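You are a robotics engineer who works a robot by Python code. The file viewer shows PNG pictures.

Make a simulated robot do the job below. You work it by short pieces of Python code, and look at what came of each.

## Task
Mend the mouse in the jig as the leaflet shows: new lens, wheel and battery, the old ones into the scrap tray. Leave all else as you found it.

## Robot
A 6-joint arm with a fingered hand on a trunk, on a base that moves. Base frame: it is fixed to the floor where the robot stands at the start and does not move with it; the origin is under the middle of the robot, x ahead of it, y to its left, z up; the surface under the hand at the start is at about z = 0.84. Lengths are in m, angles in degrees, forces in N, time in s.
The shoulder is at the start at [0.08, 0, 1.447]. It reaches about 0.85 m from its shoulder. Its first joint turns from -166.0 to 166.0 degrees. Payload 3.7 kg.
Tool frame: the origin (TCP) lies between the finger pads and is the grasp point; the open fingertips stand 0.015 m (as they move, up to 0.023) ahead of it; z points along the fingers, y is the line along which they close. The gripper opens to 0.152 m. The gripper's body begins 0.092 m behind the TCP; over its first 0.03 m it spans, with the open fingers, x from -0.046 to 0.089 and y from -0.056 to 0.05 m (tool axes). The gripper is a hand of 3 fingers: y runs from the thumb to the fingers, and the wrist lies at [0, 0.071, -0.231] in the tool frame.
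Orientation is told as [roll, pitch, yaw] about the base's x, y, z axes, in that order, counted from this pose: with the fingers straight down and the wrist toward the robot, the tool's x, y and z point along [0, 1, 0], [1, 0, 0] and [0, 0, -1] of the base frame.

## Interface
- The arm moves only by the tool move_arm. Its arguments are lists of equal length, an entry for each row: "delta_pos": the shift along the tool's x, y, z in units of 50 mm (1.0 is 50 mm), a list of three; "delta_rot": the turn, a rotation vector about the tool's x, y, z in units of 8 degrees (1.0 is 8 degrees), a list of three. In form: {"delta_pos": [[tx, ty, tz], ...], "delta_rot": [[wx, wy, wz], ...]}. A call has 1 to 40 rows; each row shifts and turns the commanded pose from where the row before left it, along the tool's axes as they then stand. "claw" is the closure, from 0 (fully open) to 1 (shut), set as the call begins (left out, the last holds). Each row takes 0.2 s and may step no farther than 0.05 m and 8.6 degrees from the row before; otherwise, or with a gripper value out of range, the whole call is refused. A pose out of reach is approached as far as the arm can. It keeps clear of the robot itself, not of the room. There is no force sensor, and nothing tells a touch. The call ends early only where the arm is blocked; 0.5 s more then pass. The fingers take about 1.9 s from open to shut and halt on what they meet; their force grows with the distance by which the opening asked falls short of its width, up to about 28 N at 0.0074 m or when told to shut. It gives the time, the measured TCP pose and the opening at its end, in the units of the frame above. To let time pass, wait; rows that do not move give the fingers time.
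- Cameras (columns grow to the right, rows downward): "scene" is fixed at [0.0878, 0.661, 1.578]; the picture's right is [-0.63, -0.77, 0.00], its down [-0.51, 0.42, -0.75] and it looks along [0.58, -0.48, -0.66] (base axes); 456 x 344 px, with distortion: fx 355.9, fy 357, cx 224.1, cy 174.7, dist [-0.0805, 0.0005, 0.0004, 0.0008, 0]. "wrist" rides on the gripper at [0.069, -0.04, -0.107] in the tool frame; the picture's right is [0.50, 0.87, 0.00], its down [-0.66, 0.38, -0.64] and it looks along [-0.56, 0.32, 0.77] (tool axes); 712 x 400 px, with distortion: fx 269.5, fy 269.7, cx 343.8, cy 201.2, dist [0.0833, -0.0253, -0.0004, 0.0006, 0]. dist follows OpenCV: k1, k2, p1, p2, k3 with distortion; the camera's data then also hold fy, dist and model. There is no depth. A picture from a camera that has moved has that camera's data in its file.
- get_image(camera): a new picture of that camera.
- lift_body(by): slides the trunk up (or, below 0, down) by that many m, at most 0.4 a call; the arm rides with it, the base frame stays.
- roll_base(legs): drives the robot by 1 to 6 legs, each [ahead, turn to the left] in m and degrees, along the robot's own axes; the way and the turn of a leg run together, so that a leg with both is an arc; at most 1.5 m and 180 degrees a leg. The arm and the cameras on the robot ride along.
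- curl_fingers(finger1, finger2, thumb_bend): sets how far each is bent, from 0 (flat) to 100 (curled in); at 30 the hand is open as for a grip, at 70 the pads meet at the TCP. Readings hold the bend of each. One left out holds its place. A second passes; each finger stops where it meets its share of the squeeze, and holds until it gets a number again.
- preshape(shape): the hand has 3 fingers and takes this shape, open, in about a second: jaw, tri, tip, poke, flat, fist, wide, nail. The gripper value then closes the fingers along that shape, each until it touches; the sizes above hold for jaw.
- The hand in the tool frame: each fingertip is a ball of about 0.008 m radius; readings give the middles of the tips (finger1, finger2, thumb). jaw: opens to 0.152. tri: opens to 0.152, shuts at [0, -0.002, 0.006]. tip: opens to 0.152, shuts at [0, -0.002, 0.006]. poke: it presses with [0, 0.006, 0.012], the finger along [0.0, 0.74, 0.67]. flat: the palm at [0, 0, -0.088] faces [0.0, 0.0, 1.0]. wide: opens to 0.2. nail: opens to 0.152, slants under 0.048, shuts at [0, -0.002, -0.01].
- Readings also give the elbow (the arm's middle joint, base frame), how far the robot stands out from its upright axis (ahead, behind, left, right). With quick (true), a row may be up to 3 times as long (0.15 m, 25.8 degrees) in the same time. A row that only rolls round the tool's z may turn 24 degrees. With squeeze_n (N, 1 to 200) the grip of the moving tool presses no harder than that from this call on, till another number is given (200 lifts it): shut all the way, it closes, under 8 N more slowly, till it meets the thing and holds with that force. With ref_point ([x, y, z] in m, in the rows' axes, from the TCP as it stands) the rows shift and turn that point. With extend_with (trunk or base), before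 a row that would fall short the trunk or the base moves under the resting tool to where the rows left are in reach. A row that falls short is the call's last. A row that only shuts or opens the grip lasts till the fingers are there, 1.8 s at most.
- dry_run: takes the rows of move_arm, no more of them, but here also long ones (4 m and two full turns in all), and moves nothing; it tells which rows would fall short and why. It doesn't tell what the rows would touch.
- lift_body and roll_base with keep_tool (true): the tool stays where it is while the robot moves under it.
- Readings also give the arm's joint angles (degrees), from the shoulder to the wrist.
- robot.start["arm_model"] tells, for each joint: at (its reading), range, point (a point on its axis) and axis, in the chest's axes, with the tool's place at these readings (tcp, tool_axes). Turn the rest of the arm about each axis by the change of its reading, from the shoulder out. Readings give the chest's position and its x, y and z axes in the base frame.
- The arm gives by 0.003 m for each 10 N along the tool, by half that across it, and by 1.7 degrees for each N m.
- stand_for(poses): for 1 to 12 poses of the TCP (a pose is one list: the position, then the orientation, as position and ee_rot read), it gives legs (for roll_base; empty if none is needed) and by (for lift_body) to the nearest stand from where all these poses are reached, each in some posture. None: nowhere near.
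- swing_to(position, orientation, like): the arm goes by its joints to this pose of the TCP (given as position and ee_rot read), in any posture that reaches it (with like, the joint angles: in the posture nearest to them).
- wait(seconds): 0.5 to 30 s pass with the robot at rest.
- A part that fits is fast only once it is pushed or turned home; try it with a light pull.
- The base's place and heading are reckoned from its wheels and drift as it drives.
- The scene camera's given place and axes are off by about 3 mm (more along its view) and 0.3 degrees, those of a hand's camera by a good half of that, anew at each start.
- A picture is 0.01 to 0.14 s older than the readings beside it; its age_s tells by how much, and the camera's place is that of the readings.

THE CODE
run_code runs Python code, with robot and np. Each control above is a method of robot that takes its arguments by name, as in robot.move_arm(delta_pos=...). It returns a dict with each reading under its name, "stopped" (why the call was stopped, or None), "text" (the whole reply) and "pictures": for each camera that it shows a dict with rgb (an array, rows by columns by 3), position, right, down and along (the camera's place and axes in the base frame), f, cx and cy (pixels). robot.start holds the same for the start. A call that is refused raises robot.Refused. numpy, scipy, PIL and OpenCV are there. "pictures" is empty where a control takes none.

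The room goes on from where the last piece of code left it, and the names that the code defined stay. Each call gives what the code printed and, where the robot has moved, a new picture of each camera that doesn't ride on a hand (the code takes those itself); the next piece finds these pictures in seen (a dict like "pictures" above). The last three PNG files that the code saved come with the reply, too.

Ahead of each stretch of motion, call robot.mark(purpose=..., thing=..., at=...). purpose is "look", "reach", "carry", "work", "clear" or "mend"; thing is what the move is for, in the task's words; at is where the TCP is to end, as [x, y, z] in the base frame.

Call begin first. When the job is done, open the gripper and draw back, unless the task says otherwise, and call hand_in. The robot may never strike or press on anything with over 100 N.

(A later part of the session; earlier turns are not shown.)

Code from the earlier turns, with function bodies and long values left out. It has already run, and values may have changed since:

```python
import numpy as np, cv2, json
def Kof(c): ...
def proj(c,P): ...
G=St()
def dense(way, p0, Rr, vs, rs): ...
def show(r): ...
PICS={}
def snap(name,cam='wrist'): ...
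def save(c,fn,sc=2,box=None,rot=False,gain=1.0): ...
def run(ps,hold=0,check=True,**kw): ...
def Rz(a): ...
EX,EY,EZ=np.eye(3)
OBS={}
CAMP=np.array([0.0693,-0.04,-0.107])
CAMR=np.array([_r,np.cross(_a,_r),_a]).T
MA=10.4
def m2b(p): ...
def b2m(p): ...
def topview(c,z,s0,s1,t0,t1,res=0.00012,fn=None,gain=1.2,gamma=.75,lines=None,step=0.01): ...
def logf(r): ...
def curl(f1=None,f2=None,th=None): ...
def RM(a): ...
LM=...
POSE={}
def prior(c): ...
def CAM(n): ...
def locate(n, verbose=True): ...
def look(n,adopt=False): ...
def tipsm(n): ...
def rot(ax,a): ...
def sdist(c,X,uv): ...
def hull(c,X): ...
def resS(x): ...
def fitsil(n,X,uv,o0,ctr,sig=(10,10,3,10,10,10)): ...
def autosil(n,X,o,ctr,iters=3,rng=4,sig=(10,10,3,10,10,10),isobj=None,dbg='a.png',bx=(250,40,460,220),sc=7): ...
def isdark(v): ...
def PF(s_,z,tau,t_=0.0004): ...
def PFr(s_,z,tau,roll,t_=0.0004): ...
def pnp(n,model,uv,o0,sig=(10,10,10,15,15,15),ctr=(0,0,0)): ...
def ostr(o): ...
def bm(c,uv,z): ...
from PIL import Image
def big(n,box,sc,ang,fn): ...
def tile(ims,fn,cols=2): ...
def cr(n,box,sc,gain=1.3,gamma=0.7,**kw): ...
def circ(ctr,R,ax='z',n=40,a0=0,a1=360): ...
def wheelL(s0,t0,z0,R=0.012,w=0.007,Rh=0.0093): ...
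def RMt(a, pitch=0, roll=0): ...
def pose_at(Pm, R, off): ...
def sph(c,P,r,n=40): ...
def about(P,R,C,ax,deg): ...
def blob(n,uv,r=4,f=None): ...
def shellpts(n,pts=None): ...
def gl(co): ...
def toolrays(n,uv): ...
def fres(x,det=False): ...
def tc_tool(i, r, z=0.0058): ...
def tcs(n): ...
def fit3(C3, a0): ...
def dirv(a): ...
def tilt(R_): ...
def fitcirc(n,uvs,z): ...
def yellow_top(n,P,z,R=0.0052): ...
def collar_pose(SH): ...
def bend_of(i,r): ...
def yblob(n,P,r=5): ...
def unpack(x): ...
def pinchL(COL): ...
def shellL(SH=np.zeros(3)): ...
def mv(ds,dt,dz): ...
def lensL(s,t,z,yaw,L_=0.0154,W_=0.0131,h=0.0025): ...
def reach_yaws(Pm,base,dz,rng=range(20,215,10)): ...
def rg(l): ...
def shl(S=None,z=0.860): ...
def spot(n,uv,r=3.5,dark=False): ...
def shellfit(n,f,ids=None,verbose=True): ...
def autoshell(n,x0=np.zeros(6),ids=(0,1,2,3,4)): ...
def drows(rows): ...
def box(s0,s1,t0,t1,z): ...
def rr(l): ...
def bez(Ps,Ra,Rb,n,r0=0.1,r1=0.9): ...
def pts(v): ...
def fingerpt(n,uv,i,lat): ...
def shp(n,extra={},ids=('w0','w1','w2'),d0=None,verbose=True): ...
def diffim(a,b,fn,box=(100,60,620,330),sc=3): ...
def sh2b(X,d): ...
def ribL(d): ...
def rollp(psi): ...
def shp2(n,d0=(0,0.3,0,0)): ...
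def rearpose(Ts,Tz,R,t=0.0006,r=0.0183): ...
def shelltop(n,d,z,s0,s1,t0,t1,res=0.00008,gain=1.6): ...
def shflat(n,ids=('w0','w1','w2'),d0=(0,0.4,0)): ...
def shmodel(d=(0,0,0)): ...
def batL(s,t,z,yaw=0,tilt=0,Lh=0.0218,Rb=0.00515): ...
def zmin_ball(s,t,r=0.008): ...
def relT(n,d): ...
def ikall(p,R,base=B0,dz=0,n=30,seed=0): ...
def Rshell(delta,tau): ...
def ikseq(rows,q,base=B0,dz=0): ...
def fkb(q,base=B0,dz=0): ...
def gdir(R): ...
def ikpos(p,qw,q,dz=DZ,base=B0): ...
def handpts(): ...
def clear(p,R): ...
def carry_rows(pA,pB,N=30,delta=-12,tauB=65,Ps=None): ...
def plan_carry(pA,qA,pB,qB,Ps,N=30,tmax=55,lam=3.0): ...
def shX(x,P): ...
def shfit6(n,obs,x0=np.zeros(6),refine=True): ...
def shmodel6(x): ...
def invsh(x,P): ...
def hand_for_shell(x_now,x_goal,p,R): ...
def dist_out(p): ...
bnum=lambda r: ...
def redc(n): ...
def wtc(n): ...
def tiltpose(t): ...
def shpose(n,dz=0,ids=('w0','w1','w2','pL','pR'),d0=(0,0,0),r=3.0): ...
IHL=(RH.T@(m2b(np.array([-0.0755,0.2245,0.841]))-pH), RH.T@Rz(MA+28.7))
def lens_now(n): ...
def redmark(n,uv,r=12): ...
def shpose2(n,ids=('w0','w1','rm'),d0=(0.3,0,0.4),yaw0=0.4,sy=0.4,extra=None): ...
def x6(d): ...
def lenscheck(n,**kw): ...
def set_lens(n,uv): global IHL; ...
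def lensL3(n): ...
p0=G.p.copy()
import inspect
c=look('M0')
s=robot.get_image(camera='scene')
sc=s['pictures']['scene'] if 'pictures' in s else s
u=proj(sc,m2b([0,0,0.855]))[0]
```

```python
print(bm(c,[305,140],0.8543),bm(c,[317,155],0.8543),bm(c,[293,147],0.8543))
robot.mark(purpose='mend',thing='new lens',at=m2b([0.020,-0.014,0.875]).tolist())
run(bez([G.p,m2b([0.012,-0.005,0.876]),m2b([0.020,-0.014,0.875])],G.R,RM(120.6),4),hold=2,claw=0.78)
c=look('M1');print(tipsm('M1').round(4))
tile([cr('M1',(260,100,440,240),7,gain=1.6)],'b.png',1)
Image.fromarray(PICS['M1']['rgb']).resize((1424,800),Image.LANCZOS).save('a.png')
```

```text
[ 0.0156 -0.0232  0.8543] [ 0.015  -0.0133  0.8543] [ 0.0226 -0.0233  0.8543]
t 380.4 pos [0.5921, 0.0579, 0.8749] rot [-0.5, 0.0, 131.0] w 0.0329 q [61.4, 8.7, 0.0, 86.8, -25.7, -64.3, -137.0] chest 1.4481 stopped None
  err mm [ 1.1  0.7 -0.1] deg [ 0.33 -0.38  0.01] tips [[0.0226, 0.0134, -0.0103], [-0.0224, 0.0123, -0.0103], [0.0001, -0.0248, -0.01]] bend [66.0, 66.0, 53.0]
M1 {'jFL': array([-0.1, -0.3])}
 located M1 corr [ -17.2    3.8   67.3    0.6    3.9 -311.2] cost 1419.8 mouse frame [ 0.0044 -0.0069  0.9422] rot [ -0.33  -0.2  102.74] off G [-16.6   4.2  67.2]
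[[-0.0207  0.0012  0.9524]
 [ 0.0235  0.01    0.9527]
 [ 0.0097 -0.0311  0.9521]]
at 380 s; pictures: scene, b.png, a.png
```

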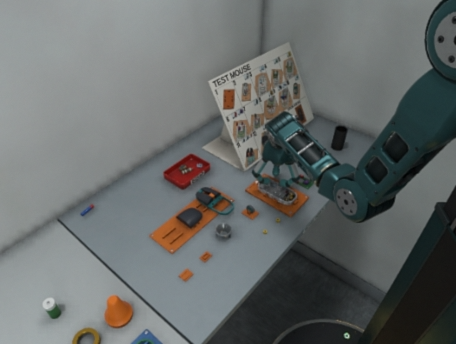

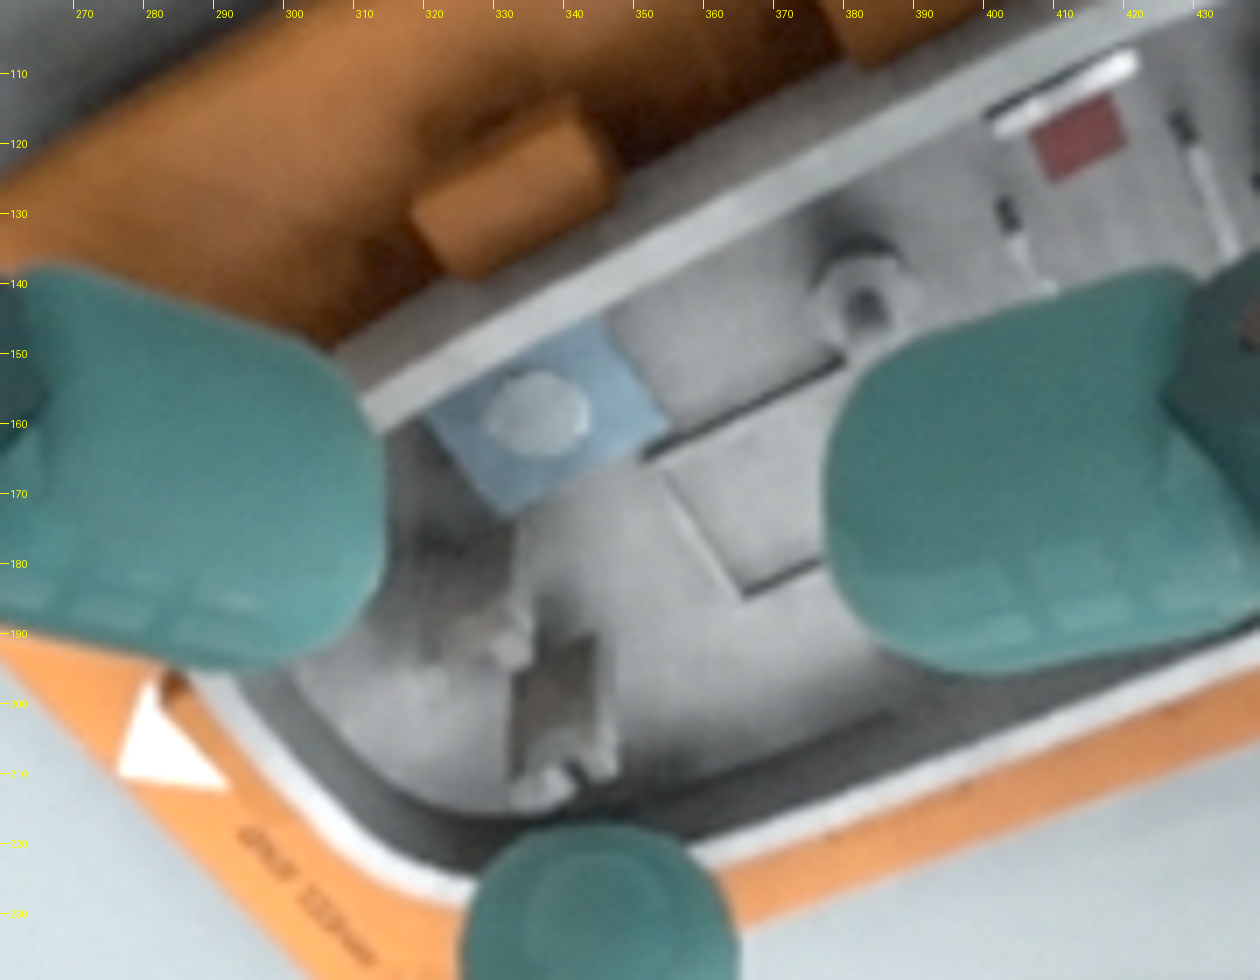

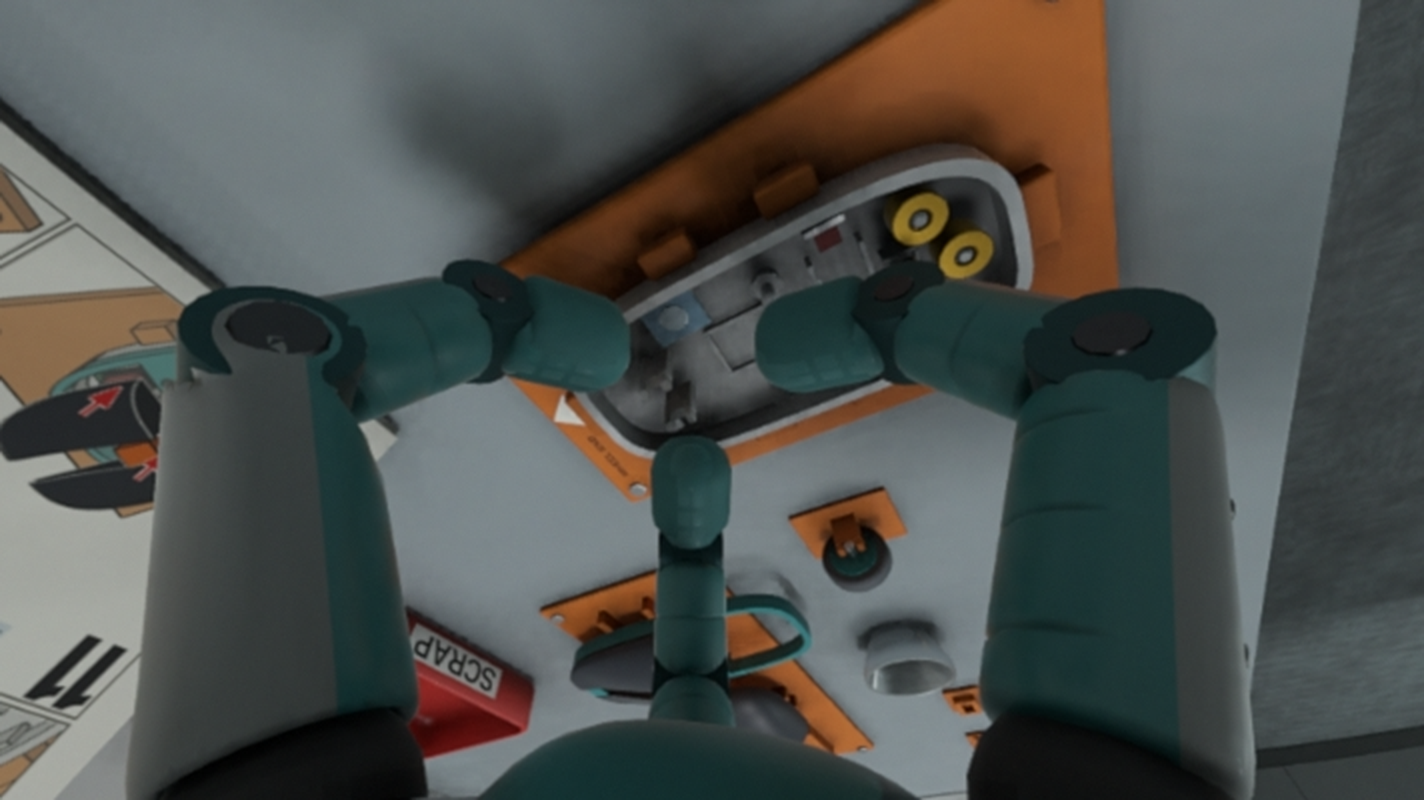

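```python
print({k:v for k,v in OBS.items() if k[0]=='M1'})
POSE['M1']=prior(PICS['M1']);c=CAM('M1')
for k in ('jFR','jFL','jRL','jRR','r1'): print(k,proj(c,LM[k]))
```

```text
{('M1', 'jFR'): array([255.0993, 142.5239]), ('M1', 'jFL'): array([318.9501, 244.8251]), ('M1', 'jRL'): array([475.6552,  70.768 ]), ('M1', 'r1'): array([370.3468, 232.1383])}
jFR [[237.1478 159.6322]]
jFL [[319.0791 245.1308]]
jRL [[547.9049 160.0583]]
jRR [[533.7382 -12.082 ]]
r1 [[346.8028 288.0249]]
at 380 s; pictures: none, as the robot has not moved
```

```python
def look(n,adopt=False):
    for k in [k for k in OBS if k[0]==n]: del OBS[k]
    POSE.pop(n,None)
    snap(n);p,R=locate(n)
    if adopt:G.p,G.R=p.copy(),R.copy()
    return CAM(n)
c=look('M1')
d=shpose2('M1');print(d)
for uv in ([344,145],[355,161],[331.5,173.5],[320,158],[336.5,158.5]): print(bm(c,uv,0.8543).round(4))
print(bm(c,[336.5,158.5],0.855))
im=topview(c,0.8543,-0.012,0.05,-0.032,0.018,res=0.00006,gain=1.6,step=0.005);im.save('a.png')
```

```text
M1 {'jFL': array([-0.1, -0.3])}
 located M1 corr [-0.   0.1  0.1  0.1 -0.   0.1] cost 0.1 mouse frame [ 0.0206 -0.0135  0.875 ] rot [ -0.5   -0.06 120.57] off G [ 0.5  0.6 -0. ]
M1 shell [ 0.93 -0.2   0.7 ] res [[-0.0, 0.3], [0.6, 0.1], [-0.4, -1.5]]
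[ 0.9305 -0.1991  0.6954]
[ 0.0161 -0.0229  0.8543]
[ 0.0156 -0.0116  0.8543]
[ 0.031  -0.0108  0.8543]
[ 0.0312 -0.0225  0.8543]
[ 0.0236 -0.0179  0.8543]
[ 0.0234 -0.0182  0.855 ]
at 380 s; pictures: a.png
```

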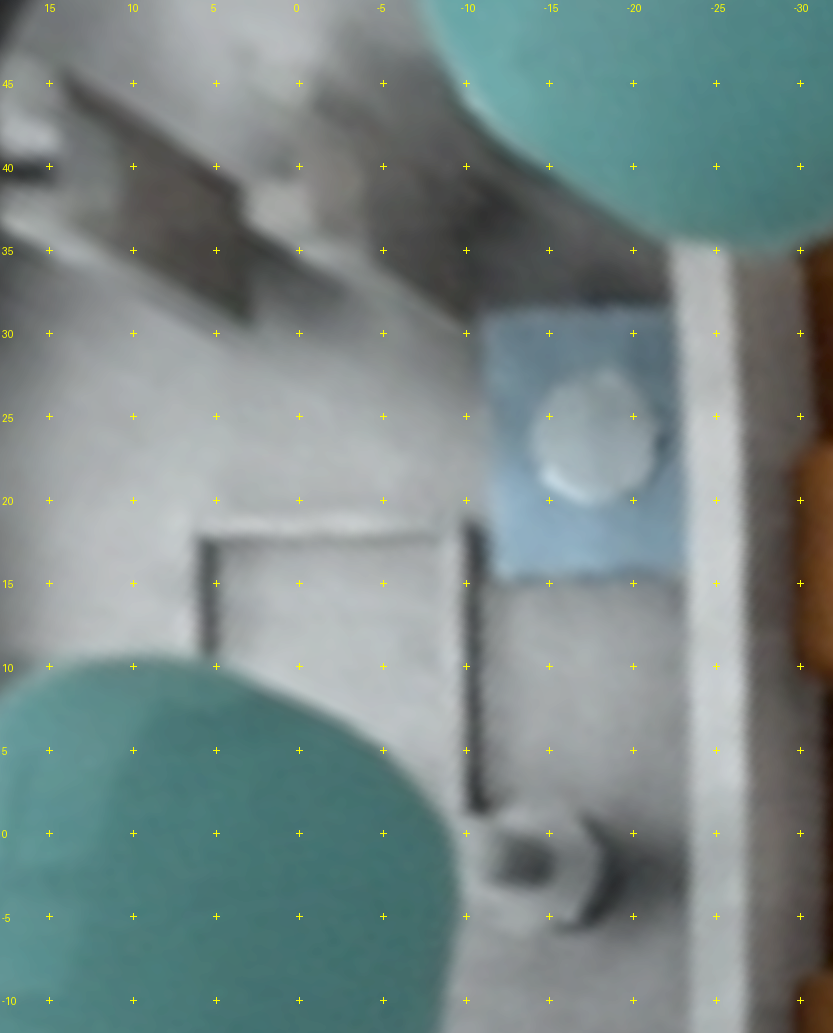

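```python
print(robot.start.keys())
out=[]
for n,c_ in PICS.items():
    if 'tips' in c_ and c_['rgb'].shape[1]==712:
        T=c_['tips'];out.append((n,np.round(np.hypot(T[:,0],T[:,1])*1e3).astype(int).tolist(),np.round(T[:,2]*1e3).astype(int).tolist()))
print(len(out))
for o in out: print(o[0],o[1],o[2],end=' | ')
print(IHL)
```

```text
dict_keys(['stopped', 'text', 'clock', 'position', 'ee_rot', 'grip_width', 'shape', 'bend', 'fingertips', 'joint angles', 'elbow', 'trunk travel left (down, up)', 'robot x, y, heading', 'stands out', 'chest position', 'chest axes', 'pictures', 'arm_model'])
220
L1 [23, 22, 23] [-10, -10, -10] | L2 [14, 14, 15] [-9, -9, -11] | L3 [14, 14, 15] [-9, -9, -11] | M1 [26, 26, 25] [-10, -10, -10] | M2 [84, 84, 84] [6, 6, 6] | M3 [84, 84, 84] [6, 6, 6] | C0 [70, 70, 71] [7, 7, 6] | C1 [37, 37, 73] [7, 7, 6] | C2 [37, 37, 73] [7, 7, 6] | C3 [25, 23, 73] [6, 6, 6] | C4 [25, 23, 73] [6, 6, 6] | C5 [14, 18, 58] [8, 9, 6] | C6 [14, 18, 59] [8, 9, 5] | S6 [37, 39, 35] [5, 7, 6] | C7 [14, 17, 59] [6, 8, 5] | C8 [24, 26, 64] [6, 7, 6] | C9 [15, 17, 60] [7, 6, 6] | C10 [14, 20, 59] [6, 6, 7] | C11 [22, 24, 63] [5, 6, 6] | C12 [16, 22, 55] [9, 8, 5] | C13 [16, 22, 55] [9, 10, 6] | C14 [14, 18, 56] [8, 8, 7] | C15 [14, 20, 55] [8, 9, 5] | D0 [42, 31, 48] [6, 7, 6] | D1 [42, 31, 48] [6, 7, 6] | D2 [42, 31, 48] [6, 7, 6] | D3 [37, 24, 32] [6, 6, 6] | S7 [49, 37, 58] [7, 5, 5] | D4 [42, 31, 48] [6, 7, 6] | D5 [42, 25, 36] [8, 5, 6] | D6 [43, 25, 34] [9, 6, 5] | D7 [40, 24, 37] [7, 7, 5] | E0 [47, 24, 29] [9, 7, 5] | E1 [47, 24, 29] [9, 7, 5] | E2 [47, 24, 29] [9, 7, 5] | E3 [48, 24, 29] [9, 7, 5] | E4 [58, 24, 43] [8, 7, 7] | E5 [59, 24, 41] [7, 7, 7] | F0 [75, 74, 75] [7, 6, 7] | F1 [53, 53, 53] [6, 6, 7] | F2 [10, 51, 52] [6, 7, 6] | F3 [8, 45, 49] [7, 7,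 6] | F4 [8, 39, 43] [7, 8, 6] | F5 [8, 39, 40] [7, 6, 7] | F6 [8, 39, 41] [7, 6, 7] | F7 [9, 40, 40] [7, 6, 8] | F8 [9, 42, 38] [7, 5, 8] | F9 [9, 42, 38] [7, 5, 8] | G0 [9, 42, 38] [7, 5, 8] | G1 [9, 43, 38] [7, 6, 8] | G2 [9, 43, 38] [7, 6, 8] | G3 [9, 43, 38] [7, 6, 8] | G4 [9, 46, 46] [7, 6, 6] | G5 [9, 47, 45] [7, 6, 7] | H0 [62, 61, 61] [6, 6, 6] | H1 [25, 25, 28] [5, 6, 5] | H2 [28, 28, 27] [5, 6, 6] | H3 [26, 21, 27] [6, 7, 6] | H4 [25, 22, 27] [7, 10, 6] | H5 [24, 21, 27] [8, 9, 6] | H6 [22, 21, 29] [10, 9, 6] | H7 [22, 21, 29] [10, 9, 6] | H8 [30, 28, 29] [9, 8, 6] | H9 [28, 28, 29] [7, 5, 6] | I0 [22, 16, 29] [10, 8, 6] | I1 [23, 16, 29] [11, 8, 6] | I2 [23, 15, 29] [11, 7, 6] | I3 [22, 15, 29] [11, 6, 6] | I4 [20, 15, 29] [10, 7, 6] | I5 [32, 32, 29] [8, 6, 6] | J0 [81, 83, 83] [7, 7, 6] | J1 [26, 28, 32] [-10, -10, -8] | K0 [20, 18, 16] [-7, -7, -2] | K1 [13, 12, 7] [-4, -3, -3] | K2 [82, 82, 79] [6, 7, 8] | K3 [20, 20, 21] [6, 6, 6] | K4 [17, 18, 15] [7, 7, 6] | K5 [12, 12, 16] [6, 5, 6] | K6 [12, 13, 17] [7, 6, 5] | K7 [12, 12, 15] [5, 7, 7] | K8 [10, 9, 15] [8, 7, 6] | K9 [12, 3, 14] [8, 4, 8] | K10 [15, 16, 12] [8, 7, 9] | K11 [17, 17, 16] [6, 6, 6] | K12 [14, 18, 16] [5, 5, 6] | K13 [15, 14, 16] [6, 6, 6] | K14 [13, 11, 16] [6, 6, 6] | K15 [12, 13, 16] [7, 7, 6] | K16 [15, 13, 16] [7, 7, 6] | K17 [12, 11, 16] [6, 6, 6] | N0 [84, 83, 85] [6, 6, 7] | N1 [24, 24, 28] [-10, -10, -10] | N2 [25, 24, 25] [-10, -10, -10] | N3 [25, 24, 25] [-10, -10, -10] | N4 [14, 14, 17] [-8, -9, -9] | N5 [14, 14, 17] [-8, -9, -9] | N6 [14, 14, 17] [-8, -9, -9] | N7 [23, 23, 23] [-10, -9, -10] | P0 [23, 23, 23] [-9, -9, -10] | P1 [23, 23, 23] [-9, -9, -10] | P2 [17, 16, 17] [-10, -9, -10] | P3 [11, 11, 10] [-8, -9, -9] | P4 [11, 11, 10] [-8, -9, -9] | P5 [11, 11, 10] [-8, -9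, -9] | P6 [11, 11, 10] [-8, -9, -9] | P7 [11, 11, 10] [-8, -9, -9] | P8 [11, 11, 10] [-8, -9, -9] | P9 [11, 11, 9] [-8, -9, -9] | P10 [11, 11, 9] [-8, -9, -9] | P11 [11, 11, 9] [-8, -9, -9] | P12 [11, 11, 9] [-8, -9, -9] | P13 [21, 20, 21] [-10, -10, -10] | Q0 [21, 20, 21] [-10, -10, -10] | Q1 [16, 16, 17] [-10, -10, -10] | Q2 [9, 7, 10] [-9, -11, -10] | Q3 [7, 7, 6] [-11, -11, -11] | Q4 [16, 18, 18] [-10, -9, -9] | Q5 [9, 11, 10] [-8, -9, -10] | Q6 [10, 11, 10] [-10, -9, -10] | Q7 [10, 11, 10] [-10, -9, -10] | Q8 [10, 11, 10] [-10, -9, -10] | Q9 [24, 24, 23] [-10, -10, -9] | R0 [24, 24, 23] [-10, -10, -9] | R1 [20, 20, 20] [-10, -10, -10] | R2 [14, 14, 14] [-10, -10, -10] | R3 [14, 14, 14] [-9, -10, -10] | R4 [14, 14, 14] [-10, -10, -10] | R5 [14, 14, 14] [-10, -10, -10] | R6 [14, 14, 14] [-10, -10, -10] | R7 [24, 26, 25] [-9, -10, -10] | W0 [24, 26, 25] [-9, -10, -10] | W1 [17, 17, 18] [-10, -11, -10] | W2 [8, 11, 12] [-12, -8, -10] | W3 [8, 11, 12] [-12, -8, -10] | W4 [8, 11, 12] [-12, -8, -10] | W5 [8, 11, 12] [-13, -8, -10] | W6 [22, 22, 21] [-10, -10, -10] | B0 [21, 21, 21] [-10, -10, -9] | B1 [21, 21, 21] [-10, -10, -9] | B2 [21, 21, 21] [-10, -10, -9] | B3 [15, 7, 17] [-9, -10, -10] | B4 [8, 7, 7] [-8, -8, -8] | B5 [20, 19, 20] [-10, -9, -11] | B6 [21, 19, 21] [-9, -9, -10] | B7 [17, 17, 17] [-11, -10, -11] | B8 [19, 17, 19] [-10, -10, -9] | B9 [20, 20, 19] [-10, -8, -9] | B10 [16, 14, 16] [-10, -10, -10] | B11 [21, 16, 19] [-10, -10, -9] | B12 [18, 8, 15] [-9, -12, -10] | B13 [72, 72, 70] [10, 9, 10] | B14 [29, 17, 38] [5, 6, 6] | B15 [21, 16, 21] [6, 6, 7] | B16 [20, 14, 21] [6, 6, 7] | B17 [20, 14, 21] [6, 6, 7] | B18 [23, 8, 21] [6, 4, 7] | B19 [29, 2, 20] [7, 2, 7] | B20 [19, 23, 18] [6, 6, 6] | B21 [18, 25, 19] [8, 6, 7] | B22 [17, 25, 18] [6, 6, 6] | B23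 [18, 17, 19] [6, 6, 6] | B24 [20, 8, 19] [7, 7, 6] | B25 [20, 7, 18] [6, 5, 6] | B26 [20, 6, 17] [4, 3, 6] | B27 [36, 37, 36] [-4, -5, -4] | B28 [32, 32, 33] [-11, -10, -9] | B29 [32, 32, 31] [-11, -10, -10] | B30 [32, 32, 31] [-11, -10, -10] | B31 [32, 32, 31] [-11, -10, -10] | B32 [32, 32, 33] [-11, -10, -10] | B33 [30, 23, 31] [-10, -10, -10] | B34 [31, 7, 33] [-10, -10, -10] | B35 [31, 7, 33] [-10, -10, -10] | B36 [8, 6, 29] [-9, -10, -9] | B37 [32, 32, 33] [-9, -8, -10] | B38 [32, 32, 33] [-9, -8, -10] | B39 [31, 23, 27] [-8, -5, -7] | B40 [31, 23, 27] [-8, -5, -7] | B41 [28, 17, 27] [-7, 0, -6] | B42 [28, 21, 27] [-7, 2, -6] | B43 [33, 32, 33] [-9, -9, -10] | B44 [33, 32, 33] [-10, -9, -10] | B45 [30, 6, 30] [-10, -12, -9] | B46 [18, 5, 33] [-10, -10, -9] | B47 [31, 32, 33] [-10, -10, -10] | B48 [31, 32, 33] [-10, -10, -10] | B49 [32, 32, 33] [-10, -10, -10] | B50 [32, 32, 33] [-10, -10, -10] | B51 [13, 32, 12] [8, 7, 6] | B52 [12, 32, 12] [6, 7, 6] | B53 [10, 32, 12] [6, 7, 6] | B54 [10, 32, 12] [6, 7, 6] | B55 [10, 32, 10] [6, 7, 6] | B56 [12, 32, 12] [6, 7, 6] | B57 [9, 32, 9] [6, 7, 6] | B58 [9, 32, 9] [6, 7, 6] | B59 [8, 32, 9] [6, 7, 6] | S0 [25, 53, 40] [8, 6, 6] | S1 [53, 53, 52] [6, 6, 6] | S2 [45, 43, 38] [6, 7, 7] | S3 [37, 40, 35] [5, 8, 6] | S4 [37, 40, 35] [5, 8, 6] | S5 [37, 40, 34] [5, 8, 7] | S8 [49, 37, 58] [7, 5, 5] | S9 [42, 31, 49] [7, 7, 6] | S10 [42, 31, 49] [7, 7, 6] | D995 [42, 31, 48] [6, 7, 6] | D1020 [42, 31, 48] [6, 7, 6] | S11 [42, 31, 48] [6, 7, 6] | S12 [42, 31, 48] [6, 7, 6] | S13 [42, 31, 48] [6, 7, 6] | S14 [49, 31, 56] [7, 8, 7] | L0 [23, 22, 23] [-10, -10, -10] | L4 [14, 14, 15] [-9, -9, -11] | L5 [14, 15, 15] [-10, -10, -11] | L6 [14, 15, 16] [-10, -10, -10] | L7 [8, 10, 10] [-9, -11, -10] | L8 [8, 10, 10] [-9, -11, -10] | L9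 [20, 20, 21] [-10, -10, -10] | M0 [20, 20, 21] [-10, -10, -10] | (array([ 0.0008, -0.0004, -0.0008]), array([[-0.8657, -0.5005, -0.0069],
       [-0.5005,  0.8657, -0.0017],
       [ 0.0069,  0.002 , -1.    ]]))
at 380 s; pictures: none, as the robot has not moved
```

```python
tile([cr(n,(130,90,560,330),1.7,gain=1.5) for n in ('L3','L0','K3','K6','H2','B59')],'a.png',2)
tile([cr(n,(290,120,400,230),6,gain=1.6) for n in ('L2','L4','L5','L6')],'b.png',2)
tile([cr('M1',(290,130,380,220),12,gain=2.2,gamma=0.8)],'c.png',1)
```

```text
Traceback (most recent call last):
  File "code323", line 1, in <module>
    tile([cr(n,(130,90,560,330),1.7,gain=1.5) for n in ('L3','L0','K3','K6','H2','B59')],'a.png',2)
          ~~^^^^^^^^^^^^^^^^^^^^^^^^^^^^^^^^^
  File "code84", line 10, in cr
    crop(CAM(n) if n in POSE else PICS[n],box,sc,'tmp_.png',gain=gain,gamma=gamma,**kw); a=np.array(Image.open('tmp_.png').convert('RGB')); os.remove('tmp_.png'); return a
    ~~~~^^^^^^^^^^^^^^^^^^^^^^^^^^^^^^^^^^^^^^^^^^^^^^^^^^^^^^^^^^^^^^^^^^^^^^^^^^^^^^^
  File "code17", line 6, in crop
    im=Image.fromarray(a).resize(((x1-x0)*sc,(y1-y0)*sc),Image.BICUBIC);d=ImageDraw.Draw(im)
TypeError: 'float' object cannot be interpreted as an integer
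at 380 s; pictures: none, as the robot has not moved
```

```python
tile([cr(n,(140,90,550,300),2,gain=1.5) for n in ('L3','L0','K3','K6','H2','B59')],'a.png',2)
tile([cr(n,(290,120,400,230),6,gain=1.6) for n in ('L2','L4','L5','L6')],'b.png',2)
tile([cr('M1',(290,130,380,220),12,gain=2.2,gamma=0.8)],'c.png',1)
```

```text
at 380 s; pictures: a.png, b.png, c.png
```

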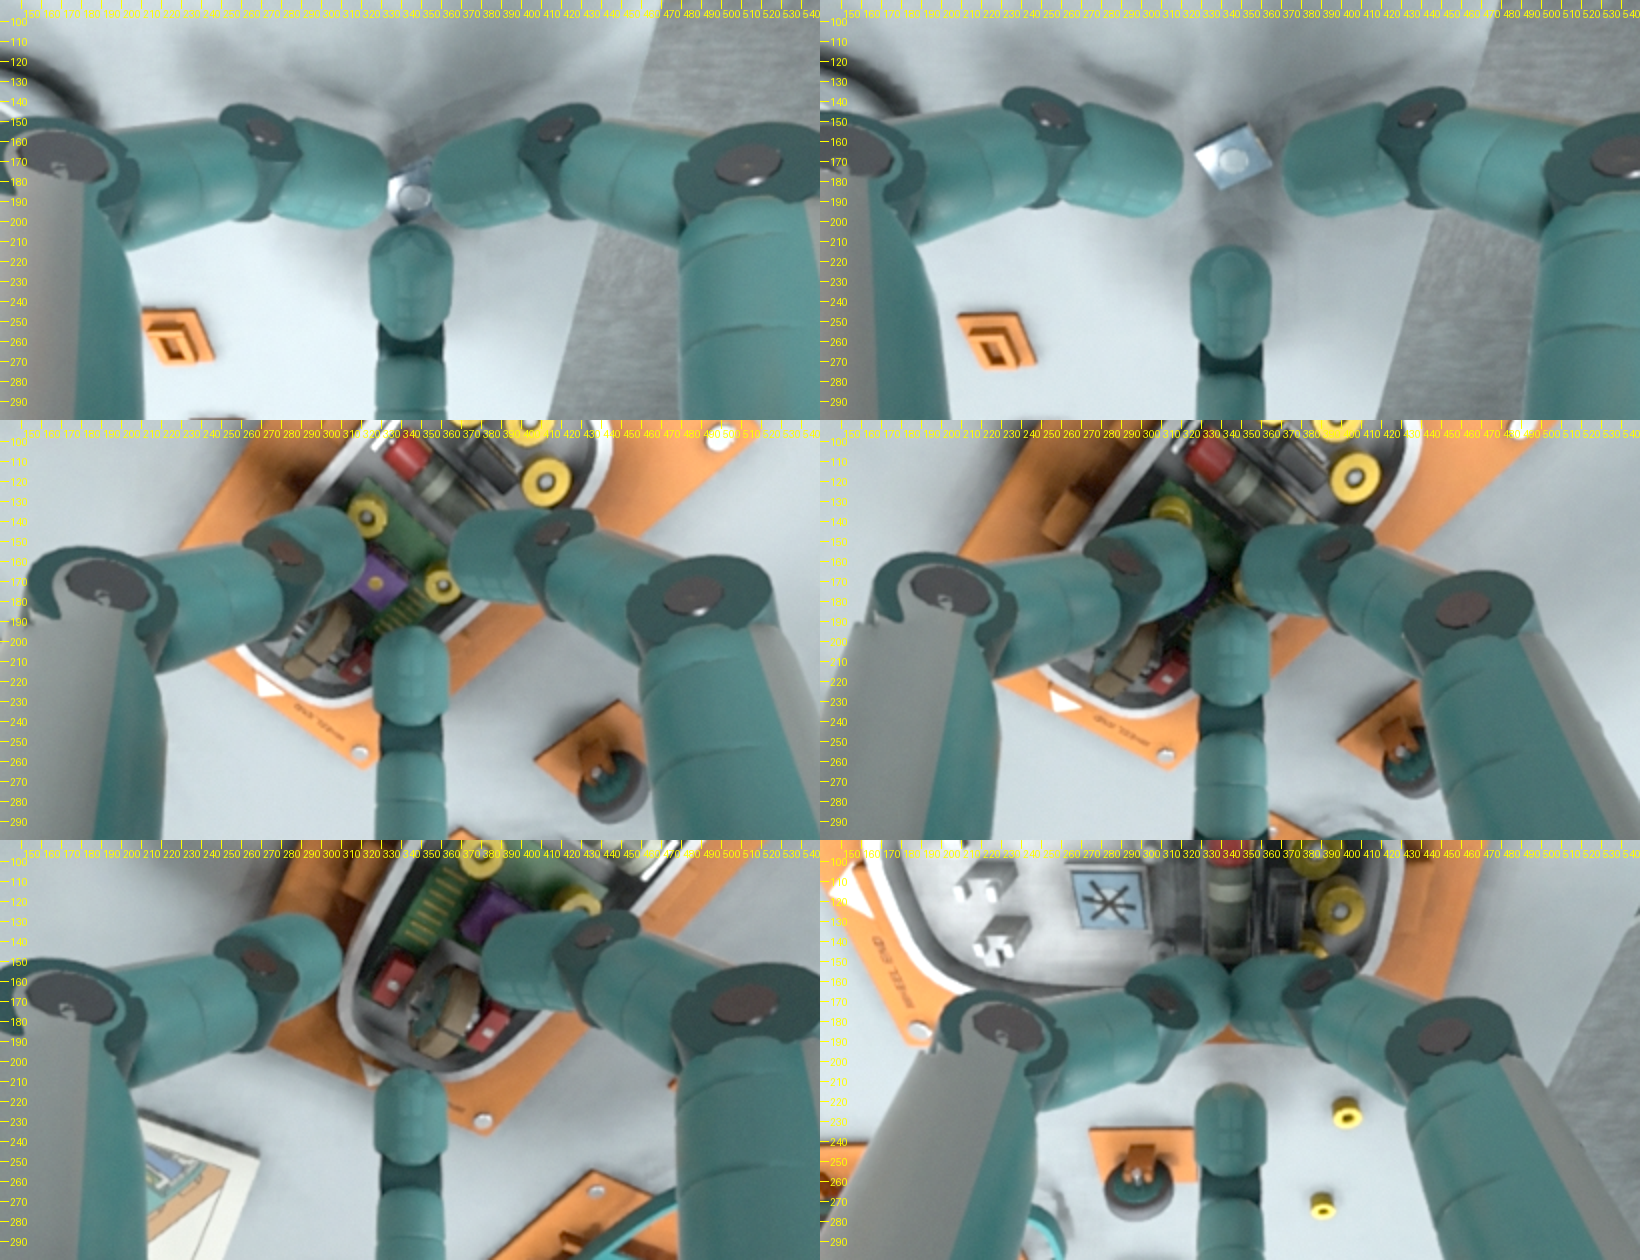

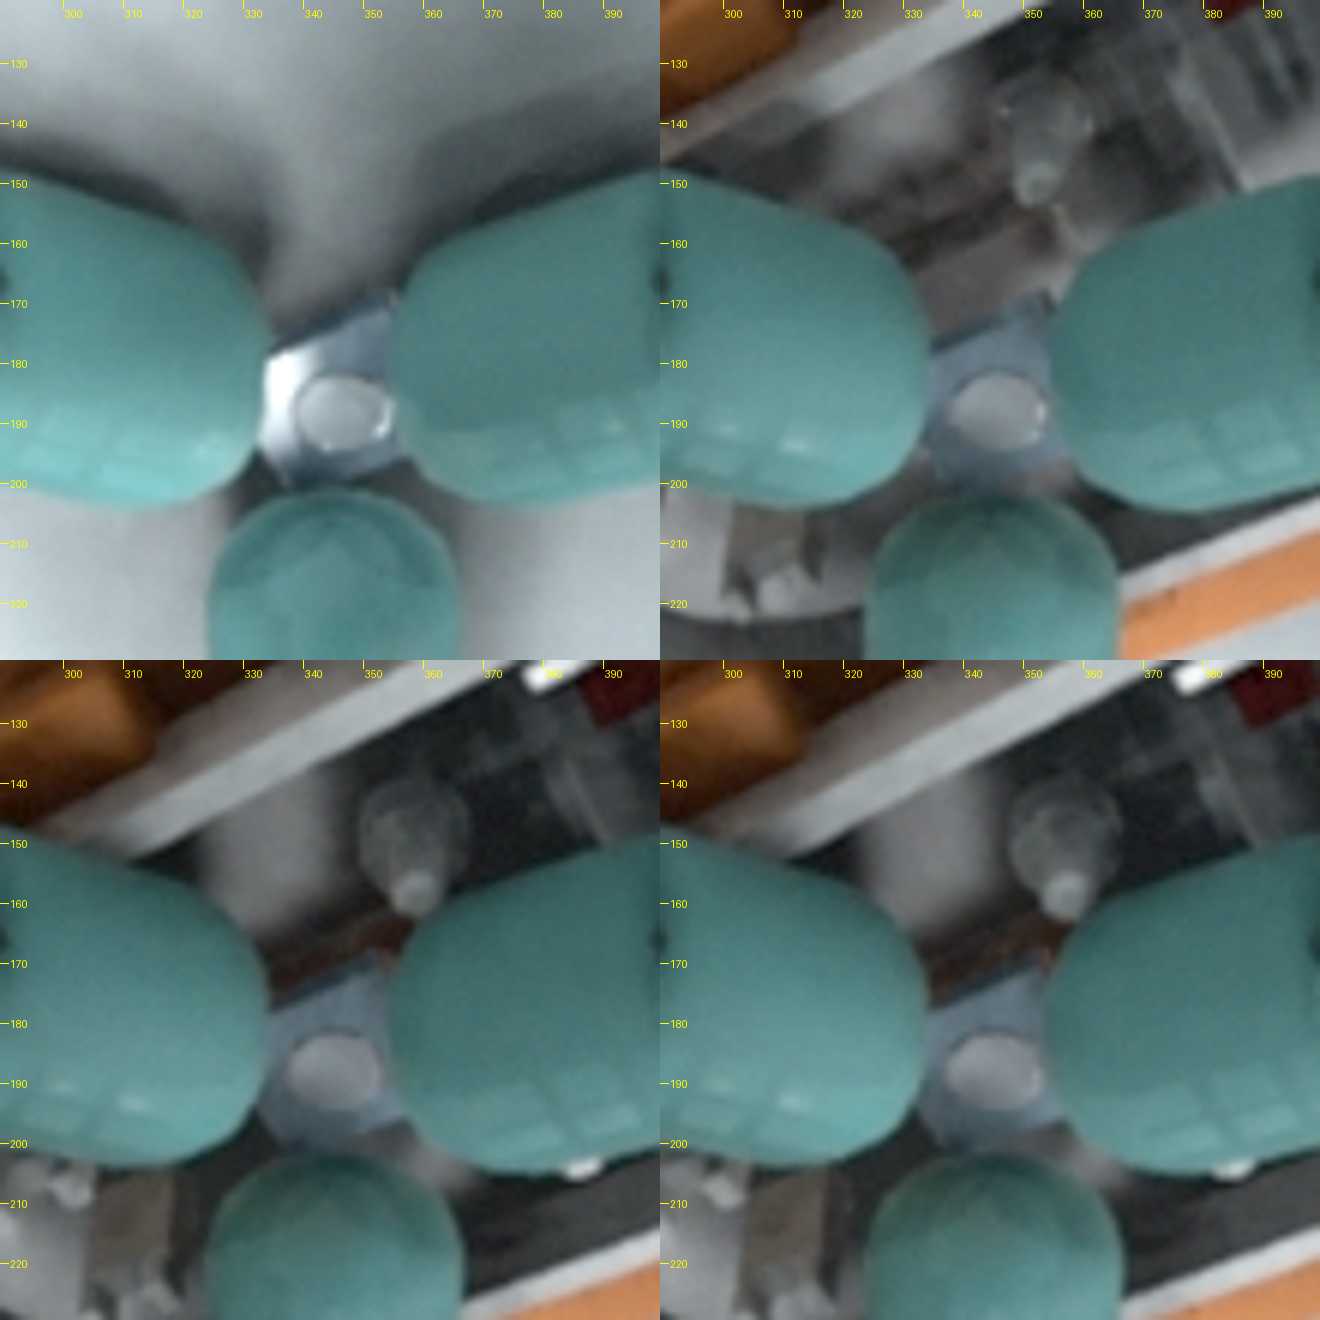

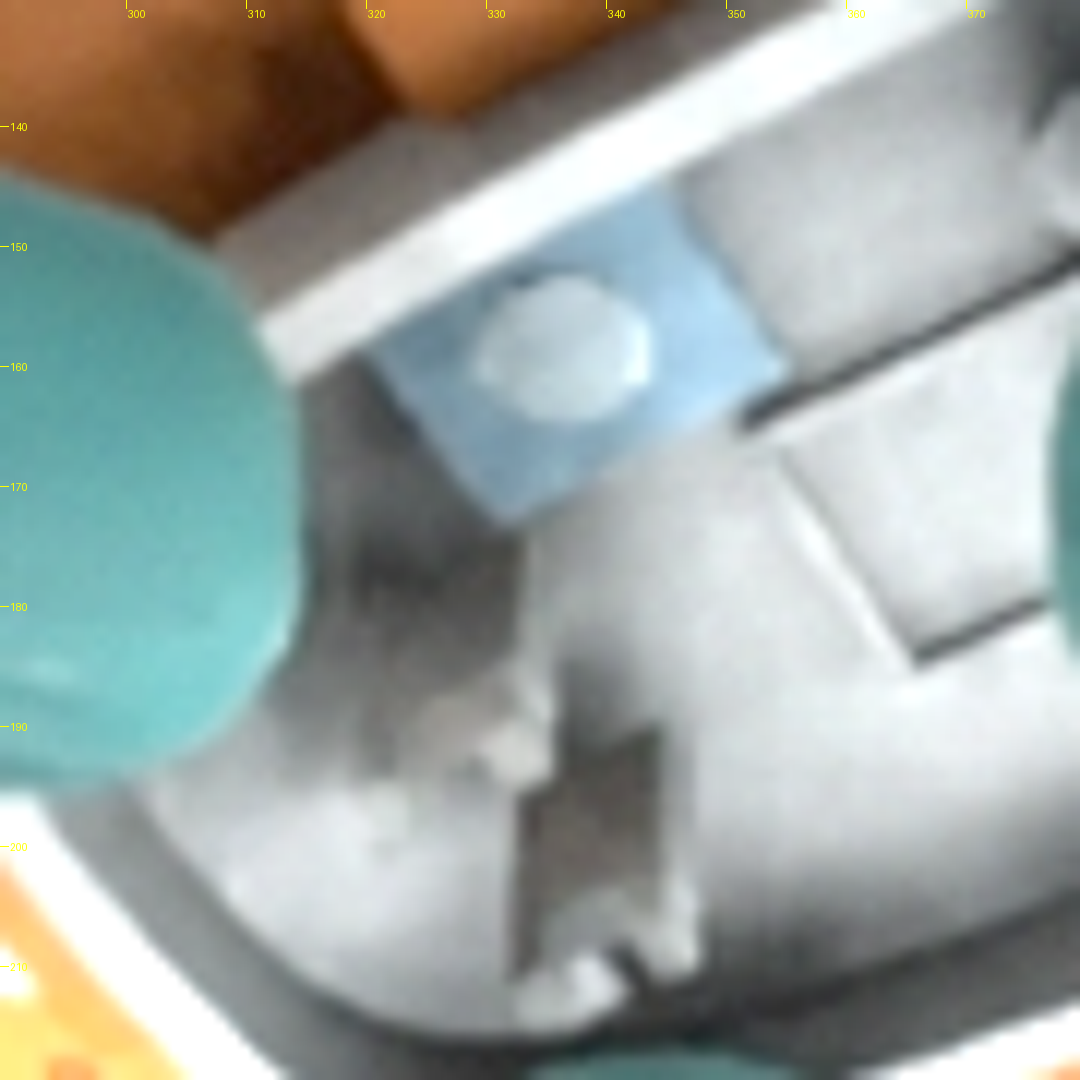

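```python
def ray_tool(uv):
    c=PICS['M1'];x=cv2.undistortPoints(np.array([[uv]],float),Kof(c),np.array(c['dist'],float))[0,0]
    return CAMP, CAMR@np.array([x[0],x[1],1.0])
def onplane(uv,f,off):
    u={'f1':np.array([.866,.5,0]),'th':np.array([0,-1.,0])}[f];n=np.cross([0,0,1],u);o,d=ray_tool(uv)
    if n@o<0:n=-n
    k=(off-n@o)/(n@d);P=o+k*d;return np.array([P@u,P[2]])*1e3
D={'L3':[(417.5,153.5),(514,171.5),(272,154.5),(171.5,168)],'L0':[(438.5,146.5),None,(253.5,147),None],'K3':[(416,145.5),(487,177.5),(283,156),(194,171)],'K6':[(397,154),(462,185),(298,156),(204,172)],'H2':[(436,137),(512,171),(269,151),(176,167)],'B59':[(390,160),(452,186),(310,169),(233,182)]}
for n,v in D.items():
    T=PICS[n]['tips'];print(n,'f1 tip',np.round([np.hypot(*T[0,:2])*1e3,T[0,2]*1e3],1),[None if v[i] is None else onplane(v[i],'f1',0.008).round(1) for i in (0,1)],'th tip',np.round([np.hypot(*T[2,:2])*1e3,T[2,2]*1e3],1),[None if v[i] is None else onplane(v[i],'th',0.008).round(1) for i in (2,3)])
ims=[]
for n in ('B59','S14','S13','L4','M1','B50'):
    try: ims.append(np.array(topview(CAM(n),0.8535,-0.012,0.062,-0.034,0.034,res=0.00013,gain=1.3)))
    except Exception as e: print(n,e)
tile(ims,'a.png',3)
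```

```text
L3 f1 tip [14.3 -8.6] [array([ 37.9, -13.5]), array([ 59.4, -42.4])] th tip [ 14.7 -10.8] [array([ 37.2, -13.5]), array([ 60.4, -41.5])]
L0 f1 tip [ 22.7 -10. ] [array([ 45.7, -15.2]), None] th tip [ 22.5 -10.4] [array([ 44.3, -14.2]), None]
K3 f1 tip [19.5  6. ] [array([38.5, -7.6]), array([ 53.1, -40.7])] th tip [21.1  5.8] [array([ 33. , -11.1]), array([ 55.5, -39.2])]
K6 f1 tip [11.9  6.9] [array([30.4, -7.2]), array([ 46.3, -39.8])] th tip [17.   4.7] [array([27.2, -6.1]), array([ 53.2, -38. ])]
H2 f1 tip [28.3  5.2] [array([46.5, -8.3]), array([ 59.1, -42. ])] th tip [27.4  5.8] [array([ 38.7, -12.2]), array([ 59.8, -40.4])]
B59 f1 tip [7.6 5.5] [array([26.9, -9.2]), array([ 43.7, -38.5])] th tip [9.3 6. ] [array([ 21. , -11.4]), array([ 44.9, -37.3])]
at 380 s; pictures: a.png
```

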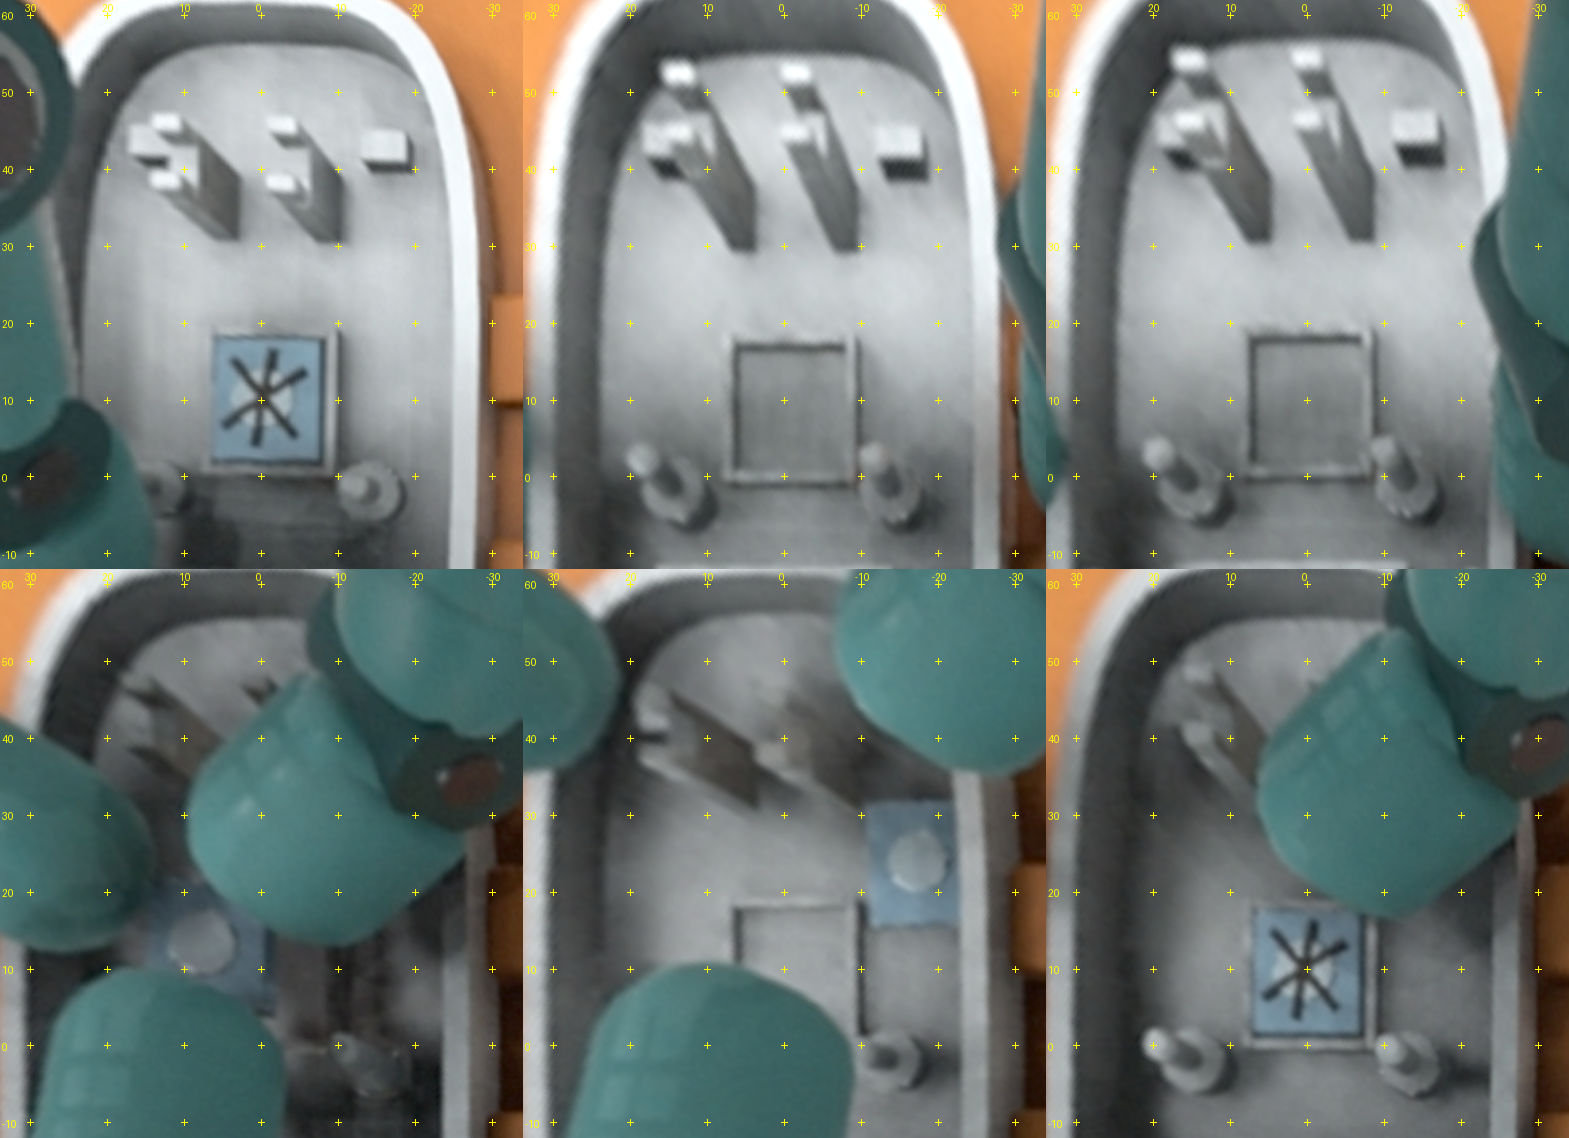

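```python
def RF(az,tau):
    u=Rz(MA)@dirv(az); return rot(np.cross(EZ,u),tau)@RM(az-60)
def fpose(Tm,az,tau,Tt):
    R=RF(az,tau); return m2b(Tm)-R@np.array(Tt),R
Tt=np.array([.866*0.023,.5*0.023,0.006])
for az,tau in ((100,16),(100,10),(140,16),(120,16)):
    p,R=fpose([0.0235,-0.004,0.861],az,tau,Tt)
    print(az,tau,b2m(p).round(4),drows(dense([(m2b([0.02,-0.02,0.895]),R),(p,R)],G.p,G.R,0.04,7.5)))
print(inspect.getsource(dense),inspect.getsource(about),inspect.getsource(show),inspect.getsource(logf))
```

```text
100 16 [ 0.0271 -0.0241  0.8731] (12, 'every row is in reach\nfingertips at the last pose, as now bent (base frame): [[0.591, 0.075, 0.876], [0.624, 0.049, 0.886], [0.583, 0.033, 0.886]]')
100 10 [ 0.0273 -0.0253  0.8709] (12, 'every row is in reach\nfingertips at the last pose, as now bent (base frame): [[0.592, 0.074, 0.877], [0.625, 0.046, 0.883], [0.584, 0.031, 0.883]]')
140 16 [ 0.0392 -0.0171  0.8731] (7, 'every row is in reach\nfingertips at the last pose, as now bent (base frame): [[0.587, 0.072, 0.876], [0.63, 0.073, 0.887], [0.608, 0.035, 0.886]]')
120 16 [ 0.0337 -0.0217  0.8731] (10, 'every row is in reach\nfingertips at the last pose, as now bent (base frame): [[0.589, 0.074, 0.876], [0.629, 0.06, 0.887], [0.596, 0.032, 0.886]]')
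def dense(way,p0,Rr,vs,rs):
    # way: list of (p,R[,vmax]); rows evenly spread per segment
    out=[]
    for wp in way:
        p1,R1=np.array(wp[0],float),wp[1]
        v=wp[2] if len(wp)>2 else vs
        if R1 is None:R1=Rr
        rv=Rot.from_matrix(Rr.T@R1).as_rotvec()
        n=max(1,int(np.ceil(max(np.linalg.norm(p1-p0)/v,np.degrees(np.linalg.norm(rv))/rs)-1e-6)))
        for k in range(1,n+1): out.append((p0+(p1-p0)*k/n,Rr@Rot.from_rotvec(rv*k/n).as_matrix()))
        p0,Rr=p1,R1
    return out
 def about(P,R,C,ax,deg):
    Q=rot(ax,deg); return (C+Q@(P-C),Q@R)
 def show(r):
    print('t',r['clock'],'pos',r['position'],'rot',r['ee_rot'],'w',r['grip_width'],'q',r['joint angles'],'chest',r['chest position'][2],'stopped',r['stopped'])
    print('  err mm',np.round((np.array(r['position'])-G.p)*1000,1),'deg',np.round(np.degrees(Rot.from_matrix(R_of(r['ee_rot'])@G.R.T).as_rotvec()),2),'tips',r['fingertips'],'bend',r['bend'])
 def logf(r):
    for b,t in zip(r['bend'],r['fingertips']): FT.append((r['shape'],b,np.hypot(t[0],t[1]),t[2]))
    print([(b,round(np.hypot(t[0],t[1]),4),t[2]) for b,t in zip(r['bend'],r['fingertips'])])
at 380 s; pictures: scene
```

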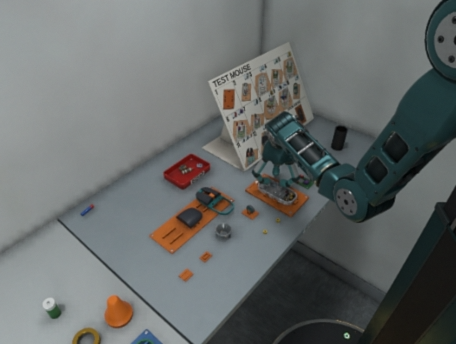

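```python
pH,RH=fpose([0.0235,-0.003,0.8800],102,16,Tt)
robot.mark(purpose='mend',thing='new lens',at=pH.tolist())
run(bez([G.p,m2b([0.022,-0.016,0.895]),pH],G.R,RH,11,0.05,1.0),hold=1,squeeze_n=6)
curl(63.3,37,37)
robot.wait(seconds=1.0);G.last=robot.wait(seconds=0.5);logf(G.last)
c=look('n0');print(tipsm('n0').round(4))
Image.fromarray(PICS['n0']['rgb']).resize((1424,800),Image.LANCZOS).save('a.png')
tile([cr('n0',(290,90,470,230),7,gain=1.6)],'b.png',1)
```

```text
t 383.0 pos [0.6008, 0.0492, 0.8928] rot [-14.0, 7.9, 51.4] w 0.0329 q [52.3, 21.7, 0.0, 67.5, -47.1, -106.6, -55.9] chest 1.4481 stopped None
  err mm [ 0.5 -0.6  0.7] deg [-0.02 -0.06 -0.01] tips [[0.0226, 0.0134, -0.0103], [-0.0224, 0.0123, -0.0103], [0.0001, -0.0248, -0.01]] bend [66.0, 66.0, 53.0]
t 384.2 pos [0.6009, 0.0492, 0.8927] rot [-13.9, 7.9, 51.4] w 0.047 q [52.3, 21.8, 0.0, 67.3, -47.1, -106.5, -55.9] chest 1.4481 stopped None
  err mm [ 0.6 -0.6  0.6] deg [ 0.05  0.02 -0.03] tips [[0.0171, 0.011, -0.0067], [-0.0316, 0.0175, -0.0035], [-0.0004, -0.0502, -0.0001]] bend [69.0, 57.0, 41.0]
[(69.0, np.float64(0.0203), -0.0067), (57.0, np.float64(0.0361), -0.0035), (41.0, np.float64(0.0502), -0.0001)]
[(71.0, np.float64(0.0117), -0.0033), (50.0, np.float64(0.0476), 0.0002), (44.0, np.float64(0.0619), 0.0055)]
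n0 {'r1': array([-1.4,  0.1])}
 located n0 corr [-0.2  0.3  0.1  0.3  0.   0.3] cost 0.6 mouse frame [ 0.0277 -0.0236  0.8928] rot [-13.97   7.82  41.04] off G [ 0.1 -0.6  0.7]
[[ 0.025  -0.0117  0.8928]
 [ 0.0729 -0.0371  0.8992]
 [-0.0179 -0.0657  0.8961]]
at 386 s; pictures: scene, a.png, b.png
```

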